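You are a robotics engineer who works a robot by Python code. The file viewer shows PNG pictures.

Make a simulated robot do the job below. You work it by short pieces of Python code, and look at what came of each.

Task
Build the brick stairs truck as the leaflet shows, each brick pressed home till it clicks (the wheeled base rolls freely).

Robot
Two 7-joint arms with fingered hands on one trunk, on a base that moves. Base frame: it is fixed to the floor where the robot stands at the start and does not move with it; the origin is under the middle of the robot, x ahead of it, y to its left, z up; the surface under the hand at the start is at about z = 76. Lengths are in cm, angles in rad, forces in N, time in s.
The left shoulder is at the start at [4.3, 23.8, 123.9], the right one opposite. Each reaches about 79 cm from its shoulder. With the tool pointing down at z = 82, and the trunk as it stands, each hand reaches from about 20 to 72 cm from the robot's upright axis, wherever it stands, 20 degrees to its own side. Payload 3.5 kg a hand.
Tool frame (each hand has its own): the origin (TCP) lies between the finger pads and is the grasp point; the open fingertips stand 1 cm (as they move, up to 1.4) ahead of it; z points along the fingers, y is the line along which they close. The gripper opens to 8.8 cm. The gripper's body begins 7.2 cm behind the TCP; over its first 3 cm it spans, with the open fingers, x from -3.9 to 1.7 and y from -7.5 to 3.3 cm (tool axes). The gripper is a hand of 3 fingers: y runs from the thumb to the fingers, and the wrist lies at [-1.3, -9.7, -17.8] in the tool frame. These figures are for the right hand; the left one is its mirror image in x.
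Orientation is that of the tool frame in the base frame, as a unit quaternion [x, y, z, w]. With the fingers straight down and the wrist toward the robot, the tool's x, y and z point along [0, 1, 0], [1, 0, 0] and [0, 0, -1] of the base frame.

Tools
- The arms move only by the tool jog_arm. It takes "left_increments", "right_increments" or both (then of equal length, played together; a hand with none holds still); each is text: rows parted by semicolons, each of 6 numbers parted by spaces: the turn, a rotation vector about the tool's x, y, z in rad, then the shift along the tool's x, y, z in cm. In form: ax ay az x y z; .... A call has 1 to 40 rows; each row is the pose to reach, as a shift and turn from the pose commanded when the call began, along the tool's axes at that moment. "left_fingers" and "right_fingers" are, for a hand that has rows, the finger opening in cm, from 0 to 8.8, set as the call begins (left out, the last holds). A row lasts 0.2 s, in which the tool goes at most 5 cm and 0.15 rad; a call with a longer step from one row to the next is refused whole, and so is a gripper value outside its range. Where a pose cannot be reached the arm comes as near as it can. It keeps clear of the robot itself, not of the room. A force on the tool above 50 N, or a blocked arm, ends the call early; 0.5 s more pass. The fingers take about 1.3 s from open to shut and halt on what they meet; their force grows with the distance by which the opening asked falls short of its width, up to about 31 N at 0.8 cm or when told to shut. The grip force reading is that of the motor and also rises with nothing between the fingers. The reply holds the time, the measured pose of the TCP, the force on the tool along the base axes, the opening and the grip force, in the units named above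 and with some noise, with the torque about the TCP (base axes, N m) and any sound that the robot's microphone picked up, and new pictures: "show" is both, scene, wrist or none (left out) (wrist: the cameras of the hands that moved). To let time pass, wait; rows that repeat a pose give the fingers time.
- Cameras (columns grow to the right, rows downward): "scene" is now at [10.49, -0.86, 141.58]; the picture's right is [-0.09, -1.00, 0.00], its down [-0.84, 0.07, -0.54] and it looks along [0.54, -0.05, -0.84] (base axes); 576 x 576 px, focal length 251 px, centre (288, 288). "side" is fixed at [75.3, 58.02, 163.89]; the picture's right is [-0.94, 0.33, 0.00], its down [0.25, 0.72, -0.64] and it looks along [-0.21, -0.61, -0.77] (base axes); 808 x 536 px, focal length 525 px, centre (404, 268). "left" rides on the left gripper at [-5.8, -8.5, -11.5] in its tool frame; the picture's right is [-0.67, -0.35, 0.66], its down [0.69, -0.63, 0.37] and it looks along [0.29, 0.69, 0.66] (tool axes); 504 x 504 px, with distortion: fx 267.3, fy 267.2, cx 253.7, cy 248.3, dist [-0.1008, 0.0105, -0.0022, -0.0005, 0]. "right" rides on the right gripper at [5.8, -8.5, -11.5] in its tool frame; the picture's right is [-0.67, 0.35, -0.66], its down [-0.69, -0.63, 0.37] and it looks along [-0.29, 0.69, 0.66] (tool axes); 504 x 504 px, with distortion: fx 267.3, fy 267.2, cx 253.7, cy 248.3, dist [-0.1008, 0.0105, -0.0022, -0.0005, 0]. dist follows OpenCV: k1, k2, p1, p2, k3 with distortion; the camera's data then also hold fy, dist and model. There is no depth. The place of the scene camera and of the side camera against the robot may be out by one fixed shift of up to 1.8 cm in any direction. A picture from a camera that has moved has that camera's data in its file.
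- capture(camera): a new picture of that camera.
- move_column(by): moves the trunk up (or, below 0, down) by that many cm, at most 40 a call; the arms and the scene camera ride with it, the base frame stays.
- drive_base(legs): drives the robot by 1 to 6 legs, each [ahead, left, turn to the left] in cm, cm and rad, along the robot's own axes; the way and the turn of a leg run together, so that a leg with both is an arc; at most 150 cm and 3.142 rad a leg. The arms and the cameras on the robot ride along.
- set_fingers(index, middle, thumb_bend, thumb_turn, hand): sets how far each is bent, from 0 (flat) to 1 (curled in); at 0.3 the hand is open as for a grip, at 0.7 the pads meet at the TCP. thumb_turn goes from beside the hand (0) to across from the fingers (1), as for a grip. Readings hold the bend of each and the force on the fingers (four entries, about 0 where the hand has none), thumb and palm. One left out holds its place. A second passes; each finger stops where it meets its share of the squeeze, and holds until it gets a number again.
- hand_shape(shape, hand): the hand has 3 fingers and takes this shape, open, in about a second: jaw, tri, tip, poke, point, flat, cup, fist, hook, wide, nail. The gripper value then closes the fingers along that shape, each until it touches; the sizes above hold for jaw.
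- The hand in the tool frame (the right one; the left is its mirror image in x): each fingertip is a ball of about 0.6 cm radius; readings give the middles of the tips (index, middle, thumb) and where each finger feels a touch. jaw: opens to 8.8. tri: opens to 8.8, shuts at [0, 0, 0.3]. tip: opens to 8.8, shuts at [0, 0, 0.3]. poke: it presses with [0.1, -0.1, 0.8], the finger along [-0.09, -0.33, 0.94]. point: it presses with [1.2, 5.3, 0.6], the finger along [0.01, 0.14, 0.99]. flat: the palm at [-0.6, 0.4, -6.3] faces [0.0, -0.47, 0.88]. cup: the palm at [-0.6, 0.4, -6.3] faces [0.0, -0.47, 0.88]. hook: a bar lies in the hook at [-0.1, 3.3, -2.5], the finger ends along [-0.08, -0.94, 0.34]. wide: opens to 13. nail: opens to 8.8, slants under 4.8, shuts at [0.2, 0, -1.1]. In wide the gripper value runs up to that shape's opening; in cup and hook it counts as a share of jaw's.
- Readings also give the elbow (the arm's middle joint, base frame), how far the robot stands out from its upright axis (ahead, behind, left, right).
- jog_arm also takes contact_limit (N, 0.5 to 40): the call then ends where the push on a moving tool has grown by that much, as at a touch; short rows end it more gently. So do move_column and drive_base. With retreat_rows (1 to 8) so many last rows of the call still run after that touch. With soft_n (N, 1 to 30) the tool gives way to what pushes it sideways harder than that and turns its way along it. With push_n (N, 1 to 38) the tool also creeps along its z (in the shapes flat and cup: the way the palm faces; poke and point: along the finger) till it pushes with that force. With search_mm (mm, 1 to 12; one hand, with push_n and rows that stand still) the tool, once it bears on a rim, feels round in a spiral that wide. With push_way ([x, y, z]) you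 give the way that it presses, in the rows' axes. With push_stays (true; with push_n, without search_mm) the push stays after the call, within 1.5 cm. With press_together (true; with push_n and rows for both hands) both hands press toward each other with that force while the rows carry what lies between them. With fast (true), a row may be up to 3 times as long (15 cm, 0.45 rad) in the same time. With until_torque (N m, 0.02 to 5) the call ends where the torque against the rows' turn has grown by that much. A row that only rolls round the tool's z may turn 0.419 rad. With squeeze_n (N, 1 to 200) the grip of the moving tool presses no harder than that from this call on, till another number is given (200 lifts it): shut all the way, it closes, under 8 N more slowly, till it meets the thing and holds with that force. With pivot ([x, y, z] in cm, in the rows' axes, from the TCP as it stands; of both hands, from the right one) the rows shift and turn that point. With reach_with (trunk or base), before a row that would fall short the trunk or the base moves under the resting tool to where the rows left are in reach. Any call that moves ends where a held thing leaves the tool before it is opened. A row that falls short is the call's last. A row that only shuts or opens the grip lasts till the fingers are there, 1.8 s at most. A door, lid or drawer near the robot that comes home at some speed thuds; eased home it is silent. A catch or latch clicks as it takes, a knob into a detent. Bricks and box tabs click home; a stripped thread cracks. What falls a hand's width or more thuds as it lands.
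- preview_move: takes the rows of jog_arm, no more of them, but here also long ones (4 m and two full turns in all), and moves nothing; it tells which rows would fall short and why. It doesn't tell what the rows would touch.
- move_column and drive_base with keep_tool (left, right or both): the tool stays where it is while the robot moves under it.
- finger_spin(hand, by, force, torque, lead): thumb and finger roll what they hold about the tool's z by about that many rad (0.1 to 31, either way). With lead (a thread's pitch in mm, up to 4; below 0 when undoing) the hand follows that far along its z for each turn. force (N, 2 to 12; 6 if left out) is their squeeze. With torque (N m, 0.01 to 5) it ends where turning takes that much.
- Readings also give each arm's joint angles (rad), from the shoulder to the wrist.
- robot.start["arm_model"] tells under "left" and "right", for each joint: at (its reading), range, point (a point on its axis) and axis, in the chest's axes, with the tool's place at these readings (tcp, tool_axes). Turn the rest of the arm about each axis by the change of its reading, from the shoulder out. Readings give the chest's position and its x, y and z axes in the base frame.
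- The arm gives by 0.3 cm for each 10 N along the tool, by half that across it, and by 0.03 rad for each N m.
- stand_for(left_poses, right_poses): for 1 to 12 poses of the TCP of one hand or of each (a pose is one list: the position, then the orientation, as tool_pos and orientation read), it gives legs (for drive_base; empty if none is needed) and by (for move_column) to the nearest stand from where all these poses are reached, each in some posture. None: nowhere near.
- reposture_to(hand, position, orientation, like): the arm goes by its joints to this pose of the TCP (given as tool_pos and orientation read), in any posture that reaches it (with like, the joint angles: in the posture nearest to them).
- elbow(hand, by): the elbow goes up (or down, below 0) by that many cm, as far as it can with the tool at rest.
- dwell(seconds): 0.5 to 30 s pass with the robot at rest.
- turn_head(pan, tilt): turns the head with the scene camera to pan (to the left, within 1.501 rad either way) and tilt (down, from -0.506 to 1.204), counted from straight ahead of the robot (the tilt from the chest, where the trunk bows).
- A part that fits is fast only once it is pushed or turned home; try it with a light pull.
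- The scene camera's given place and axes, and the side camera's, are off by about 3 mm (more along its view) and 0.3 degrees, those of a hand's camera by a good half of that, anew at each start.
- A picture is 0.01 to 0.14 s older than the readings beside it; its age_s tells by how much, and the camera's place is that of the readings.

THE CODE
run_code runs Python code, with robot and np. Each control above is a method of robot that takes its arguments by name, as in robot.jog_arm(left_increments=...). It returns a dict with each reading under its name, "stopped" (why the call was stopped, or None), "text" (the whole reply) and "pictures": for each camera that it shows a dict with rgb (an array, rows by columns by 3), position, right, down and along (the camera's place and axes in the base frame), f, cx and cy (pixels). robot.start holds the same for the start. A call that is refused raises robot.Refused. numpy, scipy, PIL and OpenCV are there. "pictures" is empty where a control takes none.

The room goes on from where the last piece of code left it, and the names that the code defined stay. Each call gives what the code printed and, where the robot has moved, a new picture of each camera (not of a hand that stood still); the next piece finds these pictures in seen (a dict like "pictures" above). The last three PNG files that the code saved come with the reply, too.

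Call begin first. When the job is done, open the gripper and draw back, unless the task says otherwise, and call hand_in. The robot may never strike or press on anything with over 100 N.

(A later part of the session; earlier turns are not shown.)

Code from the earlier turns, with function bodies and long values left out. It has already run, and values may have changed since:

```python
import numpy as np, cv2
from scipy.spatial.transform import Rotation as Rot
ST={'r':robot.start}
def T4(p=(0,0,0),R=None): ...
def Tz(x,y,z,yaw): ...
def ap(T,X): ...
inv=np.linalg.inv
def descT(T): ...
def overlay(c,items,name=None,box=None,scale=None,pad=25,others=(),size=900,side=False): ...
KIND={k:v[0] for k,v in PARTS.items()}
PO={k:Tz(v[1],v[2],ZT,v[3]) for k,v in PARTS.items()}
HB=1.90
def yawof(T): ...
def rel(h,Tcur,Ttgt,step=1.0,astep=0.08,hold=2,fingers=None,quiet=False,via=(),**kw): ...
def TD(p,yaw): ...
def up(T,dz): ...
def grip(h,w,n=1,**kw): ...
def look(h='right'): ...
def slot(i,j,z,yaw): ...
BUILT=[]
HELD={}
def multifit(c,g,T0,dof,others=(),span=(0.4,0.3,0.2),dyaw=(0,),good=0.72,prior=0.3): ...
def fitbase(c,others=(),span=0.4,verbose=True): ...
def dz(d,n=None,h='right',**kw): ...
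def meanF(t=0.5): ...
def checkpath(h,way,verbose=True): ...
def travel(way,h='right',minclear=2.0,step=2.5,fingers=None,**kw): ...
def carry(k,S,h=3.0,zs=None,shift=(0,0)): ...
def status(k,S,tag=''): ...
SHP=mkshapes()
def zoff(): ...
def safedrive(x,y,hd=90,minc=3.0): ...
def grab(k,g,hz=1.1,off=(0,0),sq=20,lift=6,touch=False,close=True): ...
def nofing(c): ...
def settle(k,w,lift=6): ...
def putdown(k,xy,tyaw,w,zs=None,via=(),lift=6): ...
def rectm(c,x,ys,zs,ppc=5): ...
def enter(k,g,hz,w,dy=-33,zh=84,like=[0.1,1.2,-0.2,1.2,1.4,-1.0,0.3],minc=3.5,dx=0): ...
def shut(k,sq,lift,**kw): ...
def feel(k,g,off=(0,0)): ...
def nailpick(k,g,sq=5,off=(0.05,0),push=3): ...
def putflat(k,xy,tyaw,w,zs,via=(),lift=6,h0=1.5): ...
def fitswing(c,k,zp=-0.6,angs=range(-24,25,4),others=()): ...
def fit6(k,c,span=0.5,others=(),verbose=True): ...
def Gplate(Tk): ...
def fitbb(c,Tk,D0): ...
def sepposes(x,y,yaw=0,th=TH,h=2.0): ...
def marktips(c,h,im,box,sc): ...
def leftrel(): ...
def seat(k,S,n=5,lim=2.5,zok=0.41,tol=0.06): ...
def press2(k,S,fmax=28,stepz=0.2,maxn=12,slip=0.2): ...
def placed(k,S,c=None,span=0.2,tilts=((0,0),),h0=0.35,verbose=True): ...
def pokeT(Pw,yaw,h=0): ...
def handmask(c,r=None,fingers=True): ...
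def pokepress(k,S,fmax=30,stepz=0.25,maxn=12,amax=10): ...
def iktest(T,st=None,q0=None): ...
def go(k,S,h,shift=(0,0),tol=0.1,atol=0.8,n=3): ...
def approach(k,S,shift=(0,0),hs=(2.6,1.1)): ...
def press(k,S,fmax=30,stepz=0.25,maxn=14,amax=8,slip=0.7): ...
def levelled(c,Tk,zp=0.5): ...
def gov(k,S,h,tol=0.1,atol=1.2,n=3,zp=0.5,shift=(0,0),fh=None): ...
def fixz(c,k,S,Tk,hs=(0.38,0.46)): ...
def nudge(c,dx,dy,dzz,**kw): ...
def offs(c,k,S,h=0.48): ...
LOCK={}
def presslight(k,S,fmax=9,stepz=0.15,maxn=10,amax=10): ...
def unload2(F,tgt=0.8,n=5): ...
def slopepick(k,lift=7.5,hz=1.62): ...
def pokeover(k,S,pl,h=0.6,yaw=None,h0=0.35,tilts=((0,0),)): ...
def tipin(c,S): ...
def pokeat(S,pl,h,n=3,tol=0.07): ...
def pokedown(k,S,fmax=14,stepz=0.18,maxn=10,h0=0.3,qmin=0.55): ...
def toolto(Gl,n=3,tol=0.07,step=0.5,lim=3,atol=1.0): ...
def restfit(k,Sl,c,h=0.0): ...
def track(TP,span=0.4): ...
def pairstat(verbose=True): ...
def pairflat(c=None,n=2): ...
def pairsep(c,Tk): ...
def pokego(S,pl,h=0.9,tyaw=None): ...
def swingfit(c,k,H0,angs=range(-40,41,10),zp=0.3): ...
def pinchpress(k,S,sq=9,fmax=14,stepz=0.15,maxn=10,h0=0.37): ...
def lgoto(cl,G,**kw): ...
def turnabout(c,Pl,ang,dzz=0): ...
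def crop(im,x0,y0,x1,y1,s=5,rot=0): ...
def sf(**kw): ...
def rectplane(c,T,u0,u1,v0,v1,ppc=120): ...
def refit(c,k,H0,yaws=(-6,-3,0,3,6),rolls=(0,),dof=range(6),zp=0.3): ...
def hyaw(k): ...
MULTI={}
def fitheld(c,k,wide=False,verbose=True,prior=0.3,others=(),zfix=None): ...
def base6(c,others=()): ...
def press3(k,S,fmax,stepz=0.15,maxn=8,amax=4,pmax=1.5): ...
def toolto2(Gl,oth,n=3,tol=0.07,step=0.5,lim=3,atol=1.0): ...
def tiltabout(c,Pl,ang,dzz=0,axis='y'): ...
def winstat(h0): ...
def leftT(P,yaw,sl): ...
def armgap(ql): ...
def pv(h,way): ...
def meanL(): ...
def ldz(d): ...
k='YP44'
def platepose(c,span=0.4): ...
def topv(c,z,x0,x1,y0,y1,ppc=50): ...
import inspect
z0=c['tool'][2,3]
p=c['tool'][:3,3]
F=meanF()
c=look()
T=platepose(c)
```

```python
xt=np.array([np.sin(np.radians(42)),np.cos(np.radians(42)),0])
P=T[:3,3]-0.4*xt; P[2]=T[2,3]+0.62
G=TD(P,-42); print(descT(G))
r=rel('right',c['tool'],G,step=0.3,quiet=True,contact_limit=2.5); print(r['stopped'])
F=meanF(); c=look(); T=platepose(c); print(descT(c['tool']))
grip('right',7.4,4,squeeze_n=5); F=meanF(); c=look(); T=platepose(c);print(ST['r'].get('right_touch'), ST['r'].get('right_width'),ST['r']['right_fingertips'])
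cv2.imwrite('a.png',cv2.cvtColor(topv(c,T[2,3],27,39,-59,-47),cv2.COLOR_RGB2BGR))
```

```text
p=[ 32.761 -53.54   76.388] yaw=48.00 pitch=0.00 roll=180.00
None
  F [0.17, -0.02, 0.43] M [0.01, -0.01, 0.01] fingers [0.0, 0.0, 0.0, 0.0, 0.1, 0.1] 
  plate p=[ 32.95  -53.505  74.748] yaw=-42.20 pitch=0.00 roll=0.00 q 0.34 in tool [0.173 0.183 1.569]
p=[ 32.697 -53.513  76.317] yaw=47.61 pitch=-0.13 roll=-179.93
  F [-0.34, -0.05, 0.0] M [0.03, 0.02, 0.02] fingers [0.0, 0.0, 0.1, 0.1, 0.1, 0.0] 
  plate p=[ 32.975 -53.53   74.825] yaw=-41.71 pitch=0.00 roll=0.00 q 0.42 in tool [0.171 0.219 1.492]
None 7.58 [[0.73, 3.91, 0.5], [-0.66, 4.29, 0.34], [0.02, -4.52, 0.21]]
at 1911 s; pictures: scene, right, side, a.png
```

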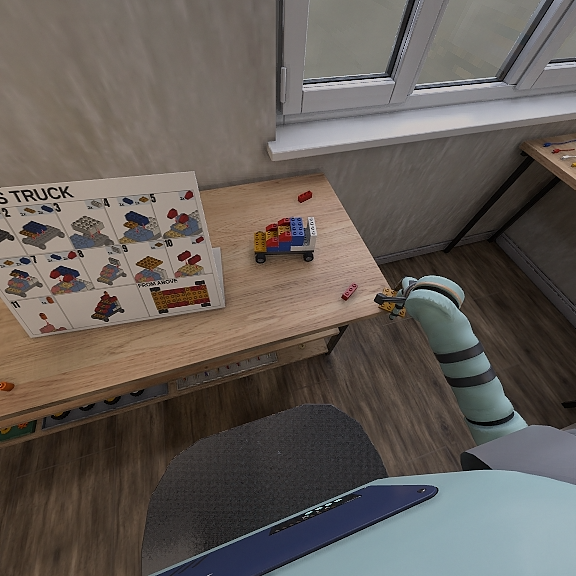

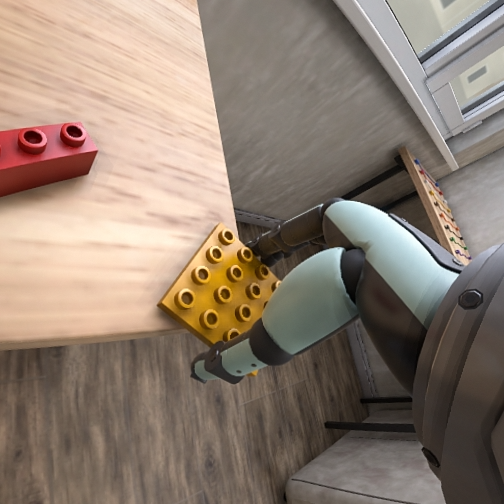

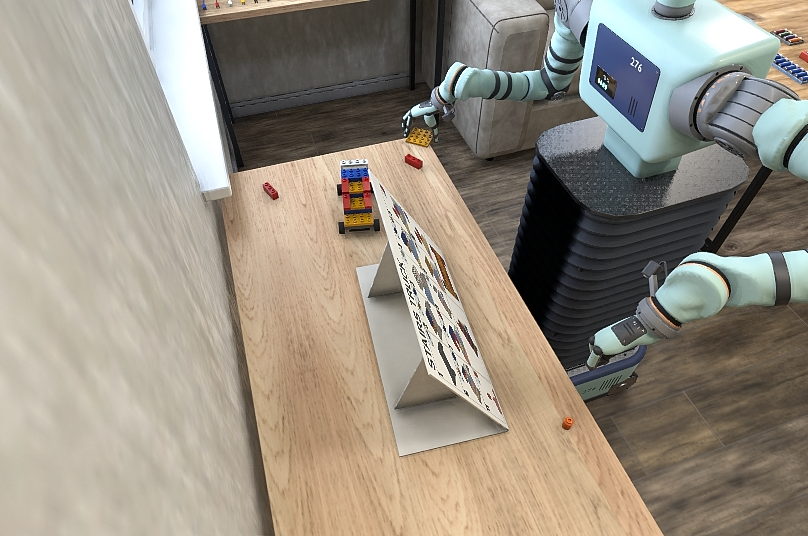

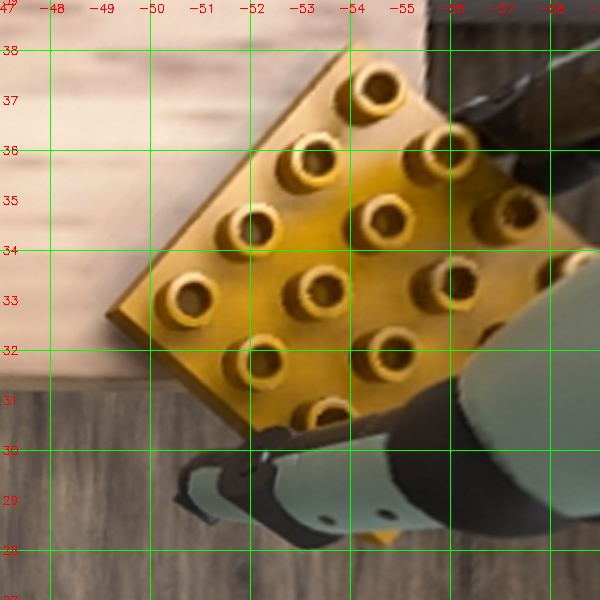

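```python
HELD[k]=inv(c['tool'])@Tz(33.03,-53.24,75.72,-42)
T=platepose(c)
grip('right',5.5,6,squeeze_n=6); F=meanF(); c=look(); T=platepose(c);print(ST['r'].get('right_touch'), ST['r'].get('right_width'),ST['r']['right_fingertips'])
print(MULTI, LOCK)
T6=fitheld(c,k)
cv2.imwrite('a.png',cv2.cvtColor(topv(c,T[2,3],27,39,-59,-47),cv2.COLOR_RGB2BGR))
```

```text
plate p=[ 32.805 -53.138  75.708] yaw=-41.57 pitch=0.00 roll=0.00 q 0.87 in tool [ 0.349 -0.172  0.61 ]
  F [-0.3, -0.02, 0.33] M [0.0, -0.02, 0.02] fingers [2.5, 2.2, 0.0, 0.0, 4.7, 0.0] 
  plate p=[ 32.989 -53.247  75.891] yaw=-41.36 pitch=0.00 roll=0.00 q 0.68 in tool [0.392 0.04  0.424]
[[0.72, 3.15, 0.09], [-0.74, 3.37, 0.23], [0.0, -3.11, 0.22]] 6.27 [[0.71, 3.59, 0.4], [-0.71, 3.7, 0.41], [-0.02, -3.57, 0.26]]
{} {'S3': (0, 1, 4), 'S1': (0, 1, 3, 4, 5), 'S2': (0, 1, 4, 5), 'S4': (0, 1, 4, 5)}
held YP44 in tool [0.383 0.145 0.512] up [-0.012 -0.038 -0.999] change [ 0.105 -0.01  -0.088] [ 0.76 -2.12  0.41] q 0.88
at 1914 s; pictures: scene, right, side, a.png
```

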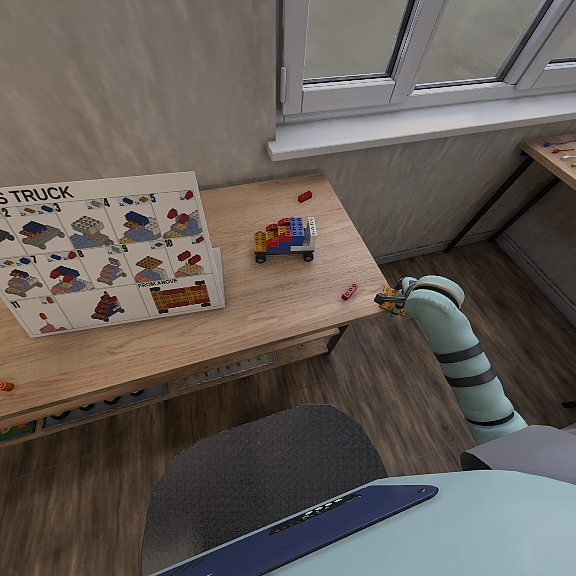

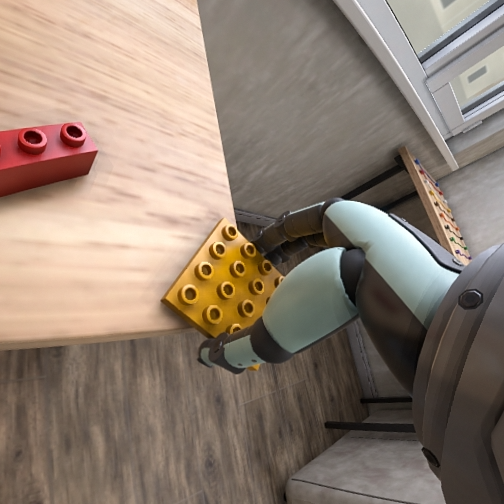

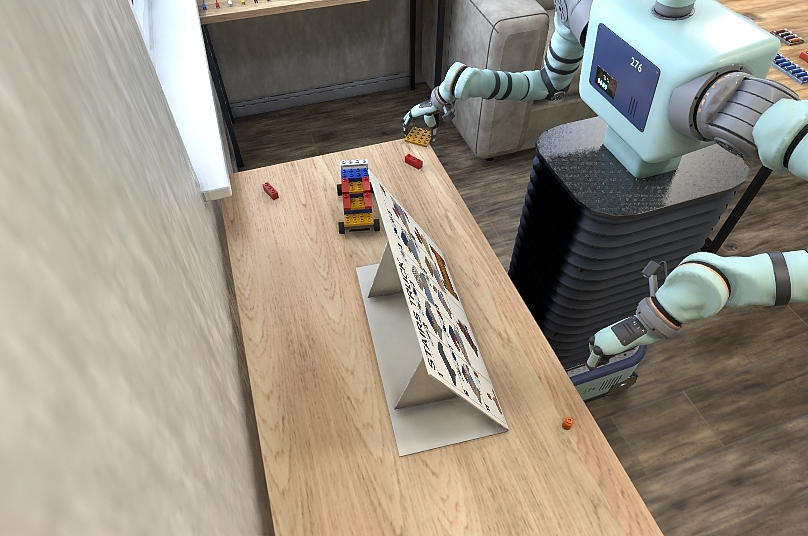

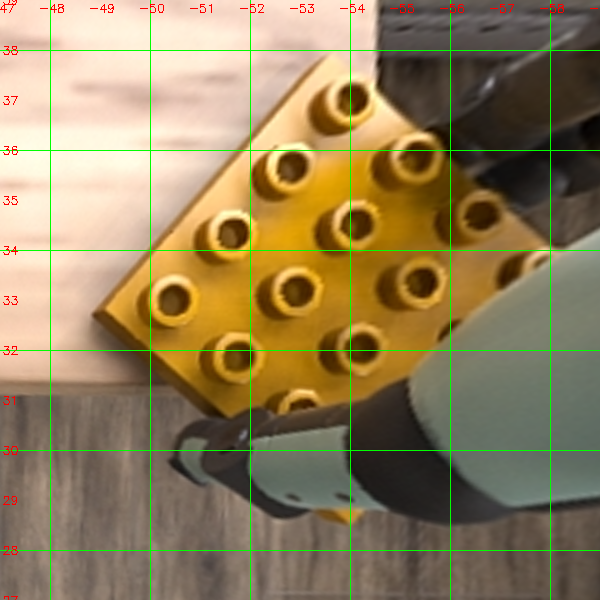

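```python
grip('right',5.5,4,squeeze_n=11); F=meanF(); c=look(); T6=fitheld(c,k); print(ST['r'].get('right_touch'), ST['r'].get('right_width'),ST['r']['right_fingertips'])
dz(-0.4,2); F=meanF(1.0); c=look(); T6=fitheld(c,k); print(ST['r'].get('right_touch'), ST['r'].get('right_width'),ST['r']['right_fingertips'])
```

```text
F [-0.37, 0.13, -0.13] M [-0.05, 0.02, 0.0] fingers [5.1, 3.3, 0.0, 0.0, 9.3, 0.0] 
held YP44 in tool [0.402 0.189 0.368] up [ 0.012 -0.068 -0.998] change [0.049 0.019 0.142] [-1.43 -1.66  0.07] q 0.88
[[0.77, 3.3, -0.2], [-0.71, 3.33, -0.13], [0.05, -3.14, 0.24]] 5.78 [[0.75, 3.62, 0.25], [-0.7, 3.5, 0.18], [-0.03, -3.5, 0.33]]
  F [-0.21, -0.21, 0.22] M [-0.02, 0.01, 0.0] fingers [3.3, 1.2, 0.0, 0.0, 5.0, 0.0] 
held YP44 in tool [0.339 0.259 0.4  ] up [ 0.138 -0.083 -0.987] change [ 0.066 -0.064 -0.038] [-7.26 -0.71  0.33] q 0.81
[[0.7, 3.33, -0.08], [-0.8, 3.41, -0.26], [-0.01, -2.98, 0.2]] 5.66 [[0.75, 3.62, 0.25], [-0.83, 3.5, 0.24], [0.05, -3.48, 0.4]]
at 1918 s; pictures: scene, right, side
```

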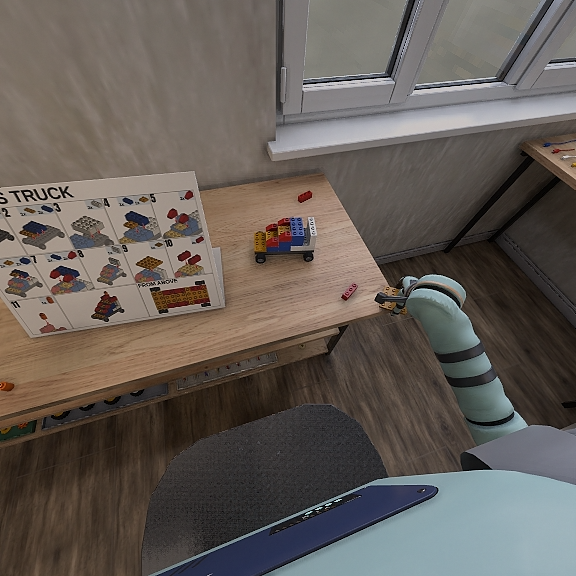

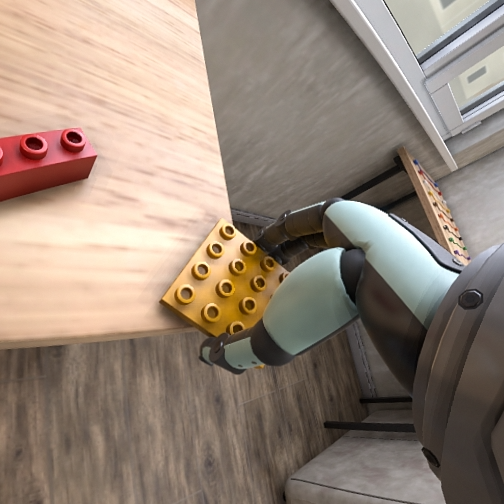

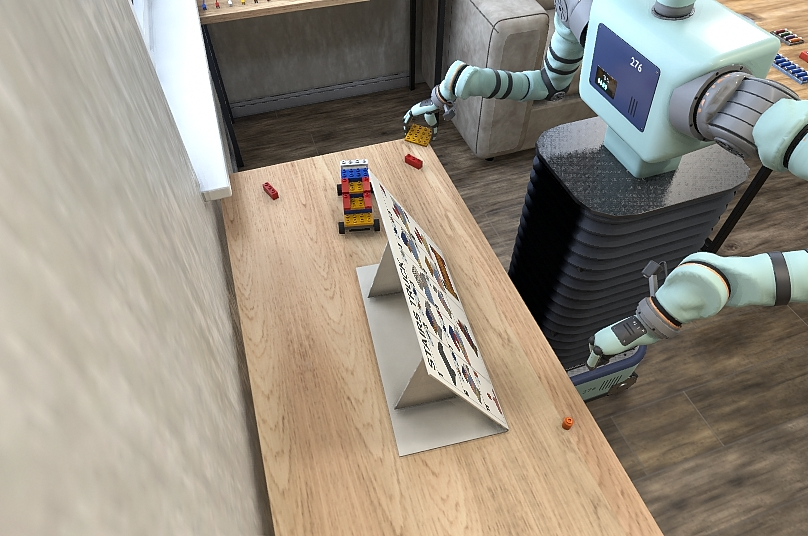

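```python
r=dz(0.45,5,contact_limit=2); F=meanF(); c=look(); T6=fitheld(c,k); print(descT(T6),descT(c['tool']))
r=dz(0.15,2,contact_limit=1.5); F=meanF(); c=look(); T6=fitheld(c,k); print(descT(T6),descT(c['tool']))
print(ST['r'].get('right_touch'), ST['r'].get('right_width'),ST['r']['right_fingertips'])
```

```text
F [0.63, 0.19, 0.09] M [0.05, 0.01, -0.04] fingers [2.8, 1.5, 0.0, 0.0, 4.4, 0.1] 
held YP44 in tool [0.211 0.198 0.039] up [ 0.161 -0.084 -0.983] change [-0.036 -0.176  0.344] [-1.29 -0.06 -0.47] q 0.49
p=[ 32.965 -53.513  76.206] yaw=-41.01 pitch=-4.59 roll=-9.11 p=[ 32.677 -53.535  76.244] yaw=47.58 pitch=-0.24 roll=-179.92
  F [-0.34, -0.11, 0.17] M [0.02, -0.01, -0.06] fingers [1.8, 0.2, 0.1, 0.0, 1.9, 0.1] 
held YP44 in tool [ 0.289  0.071 -0.148] up [ 0.142 -0.106 -0.984] change [-0.11   0.048  0.207] [ 1.06 -1.24 -0.31] q 0.42
p=[ 33.066 -53.511  76.136] yaw=-41.08 pitch=-5.89 roll=-8.03 p=[ 32.819 -53.676  75.987] yaw=47.63 pitch=-0.25 roll=-179.94
[[0.86, 3.49, -0.78], None, [-0.02, -2.87, 0.05]] 5.34 [[0.63, 3.41, 0.31], [-0.74, 3.3, 0.3], [-0.06, -3.36, 0.25]]
at 1921 s; pictures: scene, right, side
```

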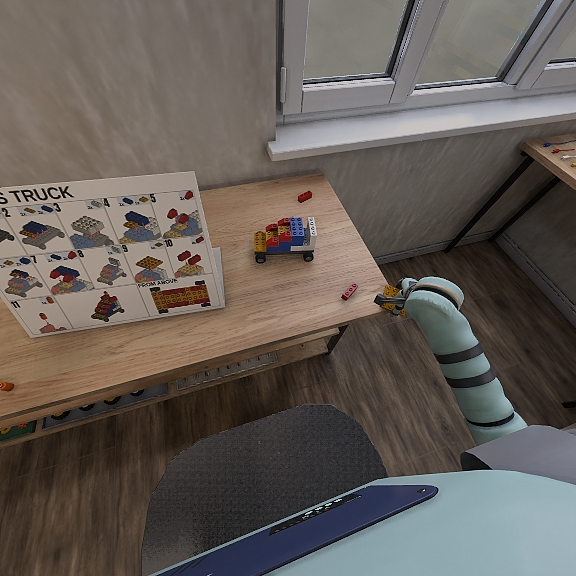

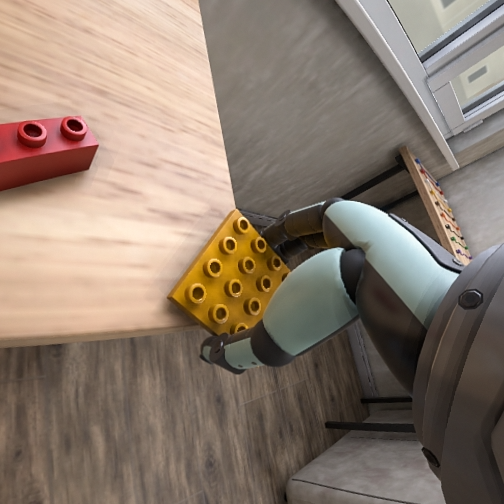

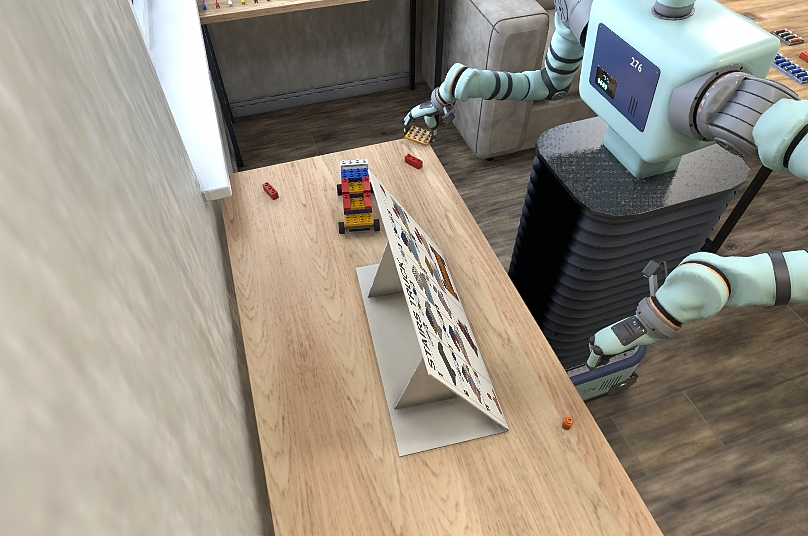

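```python
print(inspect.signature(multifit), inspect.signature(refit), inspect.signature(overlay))
cc=nofing(c); res=[]
for zz in (-0.5,-0.2,0.1):
  for ux,uy in ((0.05,-0.1),(0.05,-0.2),(0.15,-0.2),(0.15,-0.1),(0.0,-0.15)):
    n=np.array([ux,uy,-np.sqrt(1-ux*ux-uy*uy)]); xa=HELD[k][:3,0]-n*(n@HELD[k][:3,0]); xa/=np.linalg.norm(xa)
    H=np.eye(4); H[:3,0]=xa; H[:3,2]=n; H[:3,1]=np.cross(n,xa); H[:3,3]=(0.35,0.25,zz)
    T,q=multifit(cc,SHP['p44'],c['tool']@H,(0,1,2,3,4,5),span=(0.2,0.2,0))
    res.append((q,T))
res.sort(key=lambda a:-a[0])
for q,T in res[:4]:
    H=inv(c['tool'])@T; print('%.2f'%q,descT(T),H[:3,3],H[:3,2])
T=res[0][1]
print(ap(T,np.array([[a,b,0] for a in(-3.2,3.2) for b in(-3.2,3.2)])))
```

```text
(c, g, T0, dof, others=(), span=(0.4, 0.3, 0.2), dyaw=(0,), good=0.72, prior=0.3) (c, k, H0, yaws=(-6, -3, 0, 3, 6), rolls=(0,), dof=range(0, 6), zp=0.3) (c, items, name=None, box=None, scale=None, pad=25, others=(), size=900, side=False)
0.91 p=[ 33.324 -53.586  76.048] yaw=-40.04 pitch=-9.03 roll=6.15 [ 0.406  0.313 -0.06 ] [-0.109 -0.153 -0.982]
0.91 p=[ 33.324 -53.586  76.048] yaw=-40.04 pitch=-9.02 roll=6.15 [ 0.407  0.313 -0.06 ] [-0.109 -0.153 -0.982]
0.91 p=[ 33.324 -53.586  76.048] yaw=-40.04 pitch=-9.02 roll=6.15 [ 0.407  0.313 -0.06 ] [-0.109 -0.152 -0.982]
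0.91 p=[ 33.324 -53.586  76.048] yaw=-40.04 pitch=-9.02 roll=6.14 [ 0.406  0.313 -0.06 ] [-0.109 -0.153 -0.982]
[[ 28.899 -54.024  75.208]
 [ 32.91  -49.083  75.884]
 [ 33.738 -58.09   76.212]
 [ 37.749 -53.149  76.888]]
at 1921 s; pictures: none, as the robot has not moved
```

```python
HELD[k]=inv(c['tool'])@T
def fit6(c,T0,span=(0.2,0.2,0.1),flatz=75.7):
    cc=nofing(c); res=[]
    for Ts in (T0,Tz(T0[0,3],T0[1,3],flatz,yawof(T0))):
        T,q=multifit(cc,SHP['p44'],Ts,(0,1,2,3,4,5),span=span); res.append((q,T))
    q,T=max(res,key=lambda a:a[0]); H=inv(c['tool'])@T
    print('  fit6 %.2f'%q,descT(T),H[:3,3],H[:3,2]); HELD[k]=H; PO[k]=T; ST['qk']=q; return T
for w in (5.9,6.4,7.0):
    grip('right',w,3); F=meanF(); c=look(); T=fit6(c,T); print(ST['r'].get('right_touch'), ST['r'].get('right_width'),ST['r']['right_fingertips'])
```

```text
F [0.04, -0.52, -0.13] M [0.04, 0.0, 0.01] fingers [0.1, 0.0, 0.0, 0.0, 0.1, 0.0] 
  fit6 0.90 p=[ 33.24  -53.526  75.94 ] yaw=-39.99 pitch=-7.00 roll=5.76 [0.397 0.21  0.04 ] [-0.101 -0.118 -0.988]
None 5.8 [[0.63, 3.68, 0.3], [-0.68, 3.55, 0.3], [0.06, -3.6, 0.17]]
  F [0.04, -0.3, -0.12] M [0.0, 0.0, 0.02] fingers [0.0, 0.0, 0.1, 0.1, 0.1, 0.0] 
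  fit6 0.89 p=[ 33.135 -53.503  75.636] yaw=-41.01 pitch=-0.23 roll=0.26 [0.333 0.124 0.343] [-0.    -0.005 -1.   ]
None 6.14 [[0.66, 3.82, 0.27], [-0.65, 3.74, 0.28], [-0.13, -3.74, 0.22]]
  F [-0.25, 0.39, 0.21] M [0.0, 0.01, 0.0] fingers [0.0, 0.0, 0.1, 0.0, 0.0, 0.0] 
  fit6 0.89 p=[ 33.137 -53.504  75.634] yaw=-41.00 pitch=-0.24 roll=0.31 [0.335 0.126 0.346] [-0.001 -0.005 -1.   ]
None 6.75 [[0.73, 4.09, 0.29], [-0.72, 4.12, 0.35], [0.01, -4.19, 0.21]]
at 1926 s; pictures: scene, right, side
```

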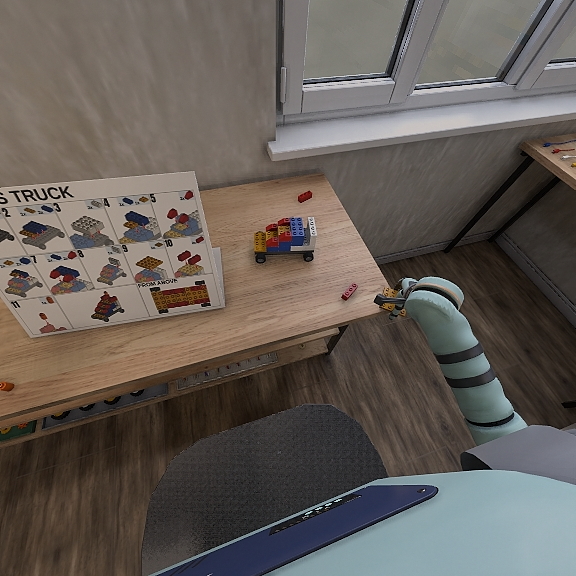

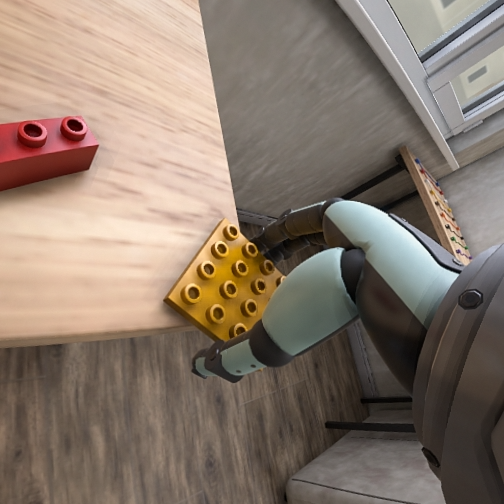

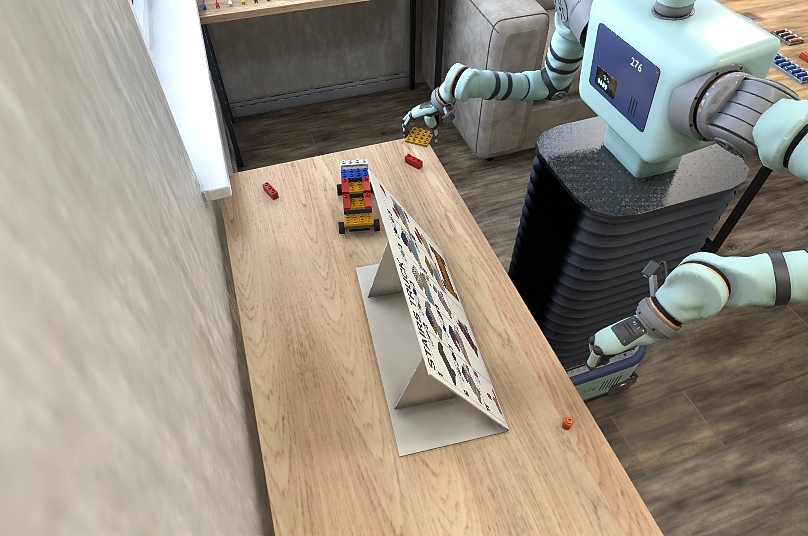

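```python
yw=-41.0; xt=np.array([-np.sin(np.radians(yw)),np.cos(np.radians(yw)),0]); yt=np.array([np.cos(np.radians(yw)),np.sin(np.radians(yw)),0])
P=T[:3,3]-0.12*xt-0.1*yt; P[2]=T[2,3]+0.80
G=TD(P,yw)@T4(R=Rot.from_rotvec([-0.028,0,0]))
for it in range(2):
    r=rel('right',c['tool'],G,step=0.3,quiet=True,contact_limit=2.5); c=look(); T=fit6(c,T)
    P=T[:3,3]-0.12*xt-0.1*yt; P[2]=T[2,3]+0.80; G=TD(P,yw)@T4(R=Rot.from_rotvec([-0.028,0,0]))
    if abs(HELD[k][2,3]-0.8)<0.05: break
grip('right',0,8,squeeze_n=7); F=meanF(); c=look(); T=fit6(c,T); print(ST['r'].get('right_touch'), ST['r'].get('right_width'),ST['r']['right_fingertips'])
F=meanF(2); c=look(); T=fit6(c,T); print(ST['r'].get('right_touch'), ST['r'].get('right_width'),ST['r']['right_fingertips'])
```

```text
fit6 0.90 p=[ 33.165 -53.401  75.706] yaw=-40.98 pitch=-0.06 roll=0.22 [0.081 0.168 0.77 ] [-0.006  0.024 -1.   ]
  F [-0.52, 0.15, 0.04] M [0.01, -0.01, 0.02] fingers [4.2, 2.9, 0.0, 0.0, 6.9, 0.0] 
  fit6 0.90 p=[ 33.04  -53.325  75.73 ] yaw=-40.36 pitch=0.00 roll=0.11 [0.053 0.031 0.738] [-0.004  0.025 -1.   ]
[[0.8, 3.12, 0.24], [-0.74, 3.19, 0.26], [0.03, -3.2, 0.26]] 5.96 [[0.66, 3.46, 0.26], [-0.7, 3.59, 0.23], [-0.04, -3.55, 0.31]]
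  F [0.01, -0.08, 0.23] M [-0.02, 0.01, 0.03] fingers [4.1, 2.8, 0.1, 0.1, 7.0, 0.1] 
  fit6 0.90 p=[ 33.041 -53.325  75.728] yaw=-40.40 pitch=0.00 roll=0.09 [0.053 0.031 0.739] [-0.003  0.025 -1.   ]
[[0.71, 3.08, 0.27], [-0.71, 3.19, 0.3], [-0.01, -3.25, 0.17]] 5.96 [[0.66, 3.46, 0.26], [-0.7, 3.59, 0.23], [-0.04, -3.55, 0.31]]
at 1931 s; pictures: scene, right, side
```

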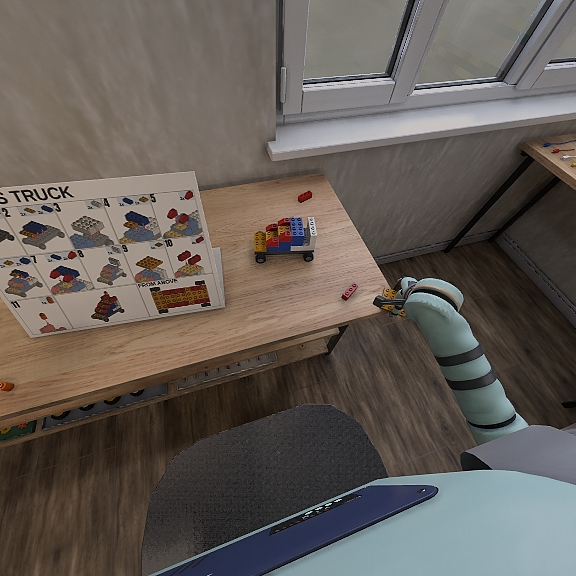

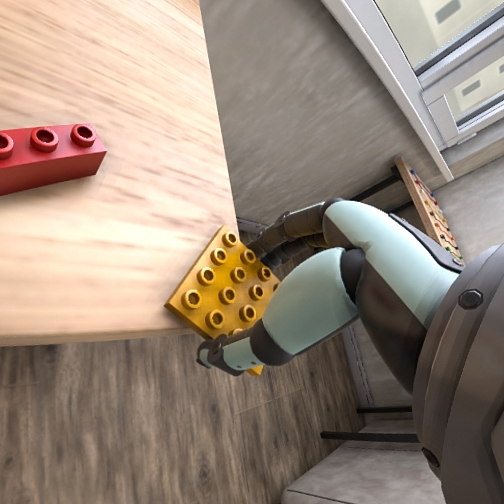

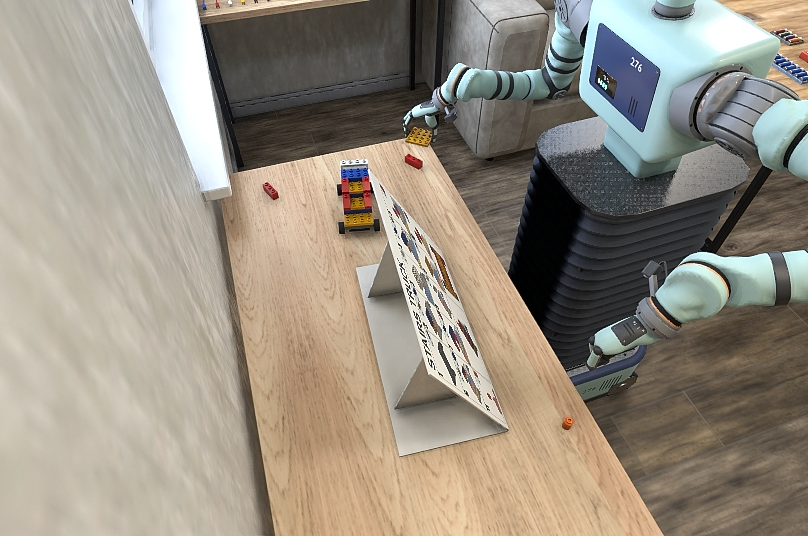

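```python
dz(-0.25,2); F=meanF(); c=look(); T=fit6(c,c['tool']@HELD[k]); print(ST['r'].get('right_touch'), ST['r'].get('right_width'),ST['r']['right_fingertips'])
for i in range(2):
    F=meanF(5); c=look(); T=fit6(c,c['tool']@HELD[k]); print(ST['r'].get('right_touch'), ST['r'].get('right_width'),ST['r']['right_fingertips'])
```

```text
F [0.19, -0.18, -0.01] M [0.0, -0.01, 0.03] fingers [4.1, 2.8, 0.1, 0.1, 6.9, 0.0] 
  fit6 0.88 p=[ 33.097 -53.307  75.954] yaw=-40.43 pitch=-0.05 roll=0.38 [0.057 0.03  0.744] [-0.008  0.025 -1.   ]
[[0.63, 3.09, 0.28], [-0.81, 3.21, 0.22], [-0.05, -3.19, 0.19]] 5.96 [[0.66, 3.46, 0.26], [-0.7, 3.59, 0.23], [-0.04, -3.55, 0.31]]
  F [0.13, -0.04, -0.2] M [0.01, 0.01, -0.01] fingers [4.1, 2.9, 0.0, 0.0, 6.9, 0.1] 
  fit6 0.92 p=[ 33.074 -53.283  75.961] yaw=-40.49 pitch=-0.02 roll=1.53 [ 0.061 -0.002  0.735] [-0.028  0.026 -0.999]
[[0.75, 3.1, 0.36], [-0.83, 3.09, 0.36], [-0.03, -3.23, 0.18]] 5.91 [[0.73, 3.54, 0.35], [-0.77, 3.56, 0.4], [-0.02, -3.65, 0.28]]
  F [0.06, -0.07, -0.04] M [-0.02, 0.0, -0.01] fingers [4.1, 3.1, 0.0, 0.1, 7.2, 0.1] 
  fit6 0.89 p=[ 33.087 -53.255  75.967] yaw=-41.37 pitch=-0.22 roll=0.65 [ 0.09  -0.011  0.728] [-0.012  0.022 -1.   ]
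[[0.74, 3.09, 0.31], [-0.71, 3.17, 0.21], [0.11, -3.28, 0.22]] 5.88 [[0.69, 3.48, 0.36], [-0.8, 3.52, 0.23], [0.11, -3.7, 0.32]]
at 1943 s; pictures: scene, side
```

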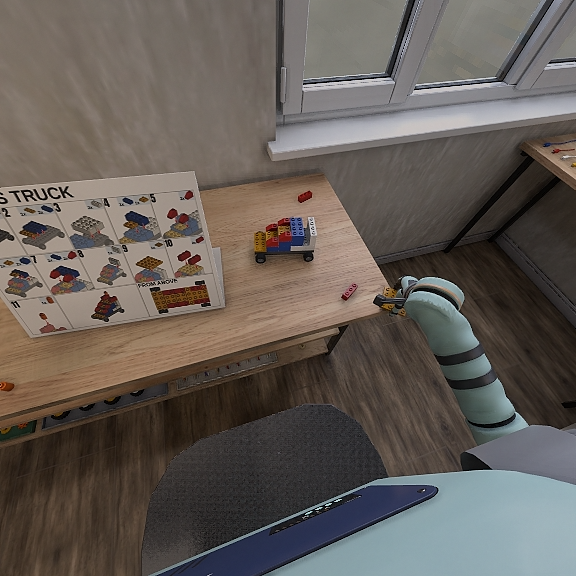

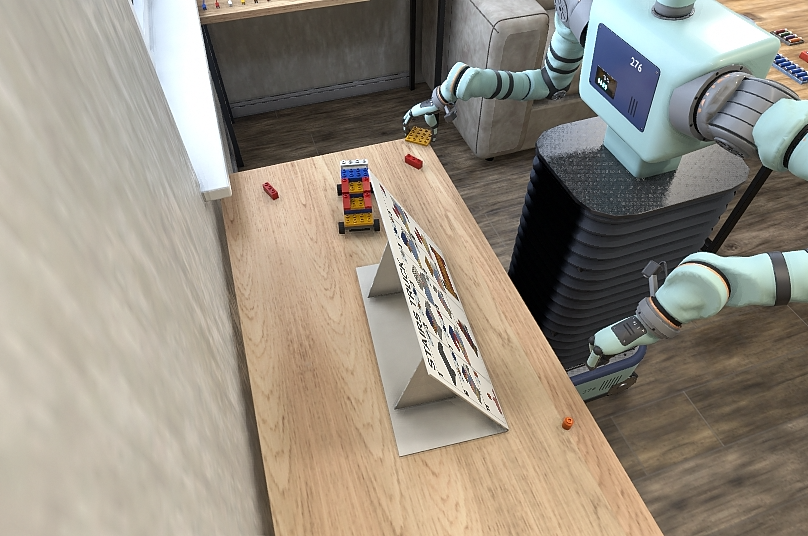

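```python
S=slot(7.5,1.5,3*HB,90)
p=c['tool'][:3,3]
way=[up(c['tool'],1.2),TD((36.5,-51.0,78.6),-41),TD((41,-50.5,81),-38),TD((46,-46,89),-25)]
print(checkpath('right',way))
r=travel(way[:2],step=0.8,contact_limit=4); print(r['stopped'])
c=look(); T=fit6(c,c['tool']@HELD[k])
assert ST['qk']>0.8
r=travel(way[2:],step=1.5); print(r['stopped'])
c=look(); Tk=fitheld(c,k); print(descT(PO['base']@S), [b[0] for b in BUILT])
```

```text
path: leaflet 24.5 wall 38.5 table 10.3 ikerr 0.00 q [ 0.41  0.38  0.08  2.09  0.89 -2.26  1.33]
[np.float64(24.492442515582184), np.float64(38.45927881279377), np.float64(10.269939957008106), np.float64(3.627491886025032e-05)]
path: leaflet 28.9 wall 48.6 table 10.3 ikerr 0.00 q [-0.01  0.38  0.05  2.17  0.55 -1.9   1.4 ]
travel -> [36.44, -51.03, 78.68] F [-0.4, 0.1, -0.5] q [-0.02  0.34  0.08  2.19  0.52 -1.9   1.36] clear [28.9, 18.0, 48.7, 11.4] 
None
  fit6 0.89 p=[ 36.502 -51.186  77.834] yaw=-40.56 pitch=1.00 roll=0.83 [0.028 0.023 0.756] [-0.021  0.022 -1.   ]
path: leaflet 24.5 wall 38.5 table 13.5 ikerr 0.00 q [ 0.42  0.35  0.1   2.09  0.87 -2.26  1.31]
travel -> [45.89, -45.9, 88.98] F [1.0, 1.0, 0.1] q [ 0.41  0.3   0.14  2.12  0.85 -2.29  1.26] clear [24.5, 18.0, 38.6, 19.0] 
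None
held YP44 in tool [-0.015  0.024  0.737] up [-0.036  0.029 -0.999] change [ 0.    -0.043  0.02 ] [0.88 0.4  1.64] q 0.85
p=[ 55.848 -35.915  84.542] yaw=-12.99 pitch=0.00 roll=0.00 ['B4', 'B3', 'YP24', 'W1', 'W2', 'YPa', 'B2', 'S3', 'S1', 'YPb', 'BB2', 'BB1', 'S2', 'S4', 'B1', 'WIN']
at 1948 s; pictures: scene, right, side
```

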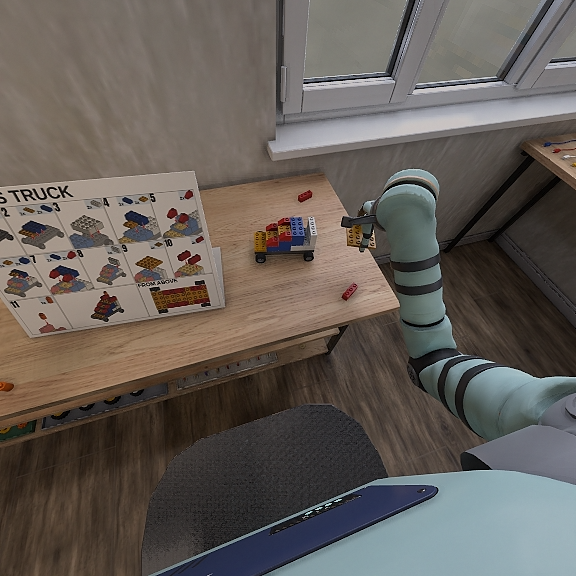

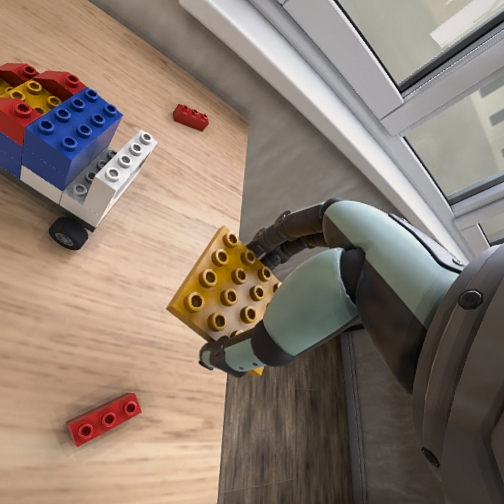

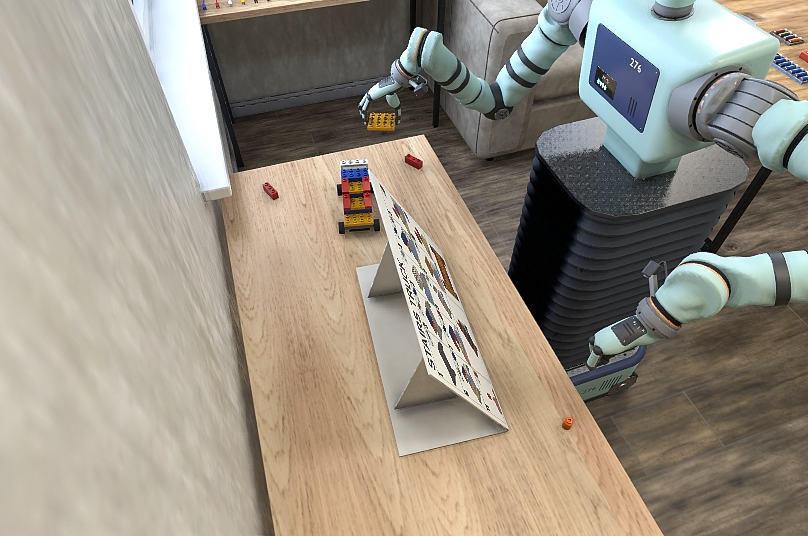

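```python
Tb=fitbase(c,[(SHP[KIND[k]],Tk)],0); print(descT(Tb))
carry(k,S,h=3.0,zs=89)
c,Tk,Tb=go(k,S,2.4,tol=0.14,atol=1.2,n=2)
c,Tk,Tb=go(k,S,1.1,tol=0.1,atol=0.8,n=2)
print(HELD[k][:3,3],ST['r'].get('right_touch'))
```

```text
base p=[ 56.93  -31.317  78.99 ] yaw=-102.97 pitch=0.00 roll=0.00 q 0.64 moved [ 0.003 -0.079  0.147]
p=[ 56.93  -31.317  78.99 ] yaw=-102.97 pitch=0.00 roll=0.00
path: leaflet 12.4 wall 28.4 table 14.4 ikerr 0.00 q [ 0.69  0.28 -0.14  1.72  0.67 -2.01  1.2 ]
travel -> [55.93, -35.96, 88.52] F [-0.3, 0.2, -0.2] q [ 0.7   0.28 -0.14  1.73  0.68 -2.04  1.21] clear [12.3, 18.0, 28.3, 14.6] 
held YP44 in tool [0.078 0.021 0.738] up [-0.014  0.019 -1.   ] change [-0.     0.093 -0.004] [-1.24 -0.56 -2.39] q 0.80
base p=[ 57.148 -31.259  78.918] yaw=-102.97 pitch=0.00 roll=0.00 q 0.74 moved [ 0.218  0.058 -0.071]
  misfit [-0.063  0.001  3.13 ] [ 0.46 -1.42 -2.4 ]
  go [-0.063 -0.     3.131] [ 0.44 -1.4  -2.38] q 0.79 0.74
  go [-0.032  0.012  2.333] [-0.27  0.62  1.07] q 0.81 0.71
  go [-0.033  0.01   2.335] [-0.28  0.64  1.07] q 0.81 0.70
  go [-0.016 -0.099  1.126] [0.03 0.08 0.17] q 0.80 0.70
[0.04  0.011 0.714] [[0.72, 3.09, 0.31], [-0.82, 3.08, 0.23], [-0.05, -3.16, 0.24]]
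at 1954 s; pictures: scene, right, side, a.png
```

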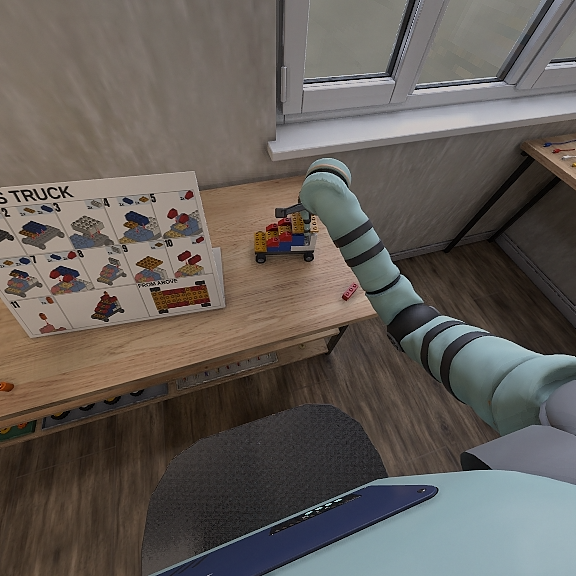

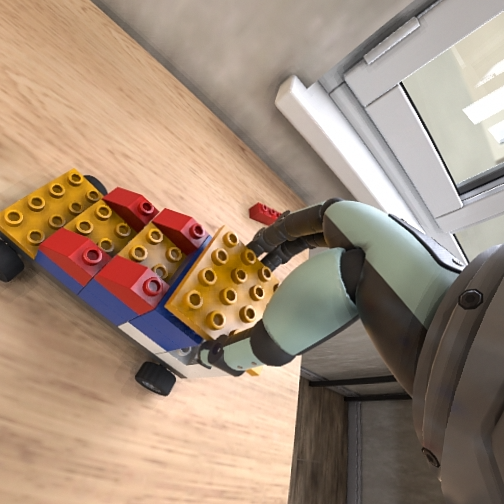

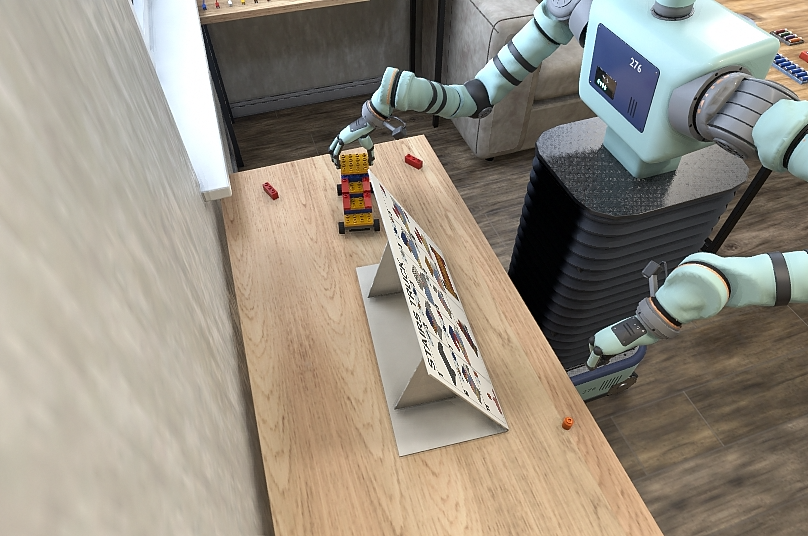

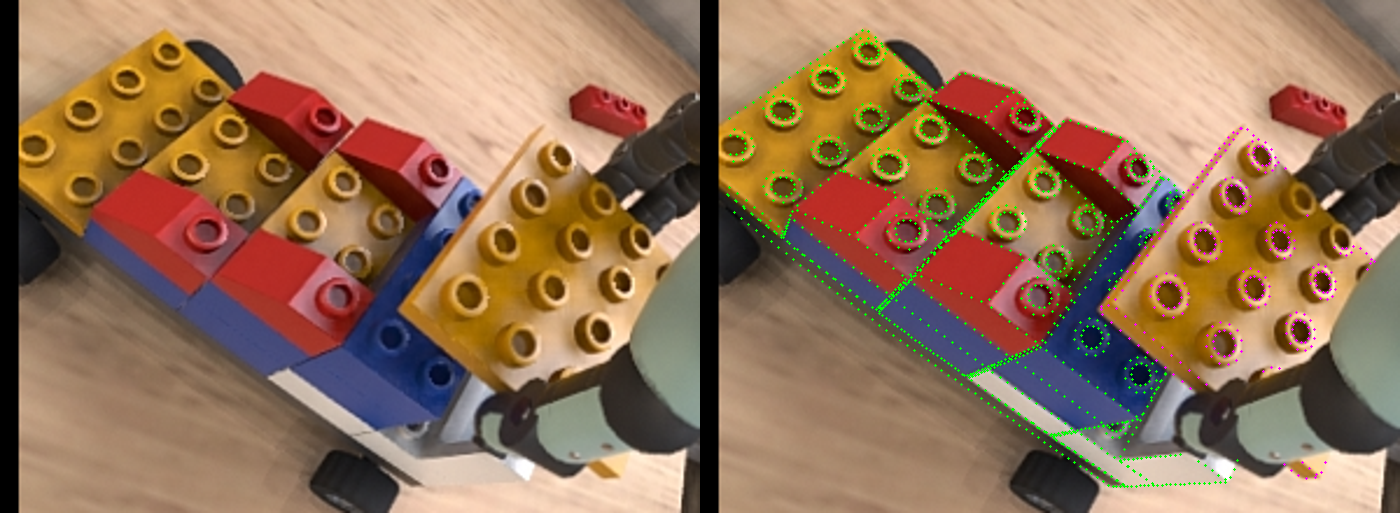

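```python
c,Tk,Tb=go(k,S,0.72,tol=0.05,atol=0.6,n=4)
r=dz(0.55,10,contact_limit=2.0); F=meanF()
c,Tk,dp,da=status(k,S,'seat'); print(HELD[k][:3,3],ST['r'].get('right_touch'))
```

```text
go [-0.016 -0.1    1.126] [0.02 0.07 0.15] q 0.81 0.70
  go [0.005 0.012 0.664] [ 0.06  0.19 -0.83] q 0.83 0.71
  go [ 0.062 -0.019  0.714] [-0.02  0.19  0.68] q 0.84 0.72
  go [-0.072  0.042  0.74 ] [-0.05  0.08  0.18] q 0.84 0.70
  go [-0.031 -0.012  0.782] [ 0.07  0.24 -1.04] q 0.83 0.69
  >> ["stopped in row 9 (right hand): the force on the tool changed by as much as was asked; the commanded pose now lies on the row's line, as far along as the tool got"]
  F [0.54, -0.09, 1.35] M [0.01, 0.01, 0.02] fingers [4.1, 3.2, 0.0, 0.0, 7.2, 0.0] 
   seat misfit [0.021 0.027 0.441] [-0.05  0.04  0.31] held [0.006 0.021 0.673] q 0.84 0.71
[0.006 0.021 0.673] [[0.7, 3.12, 0.37], [-0.73, 3.2, 0.29], [-0.16, -3.27, 0.19]]
at 1961 s; pictures: scene, right, side
```

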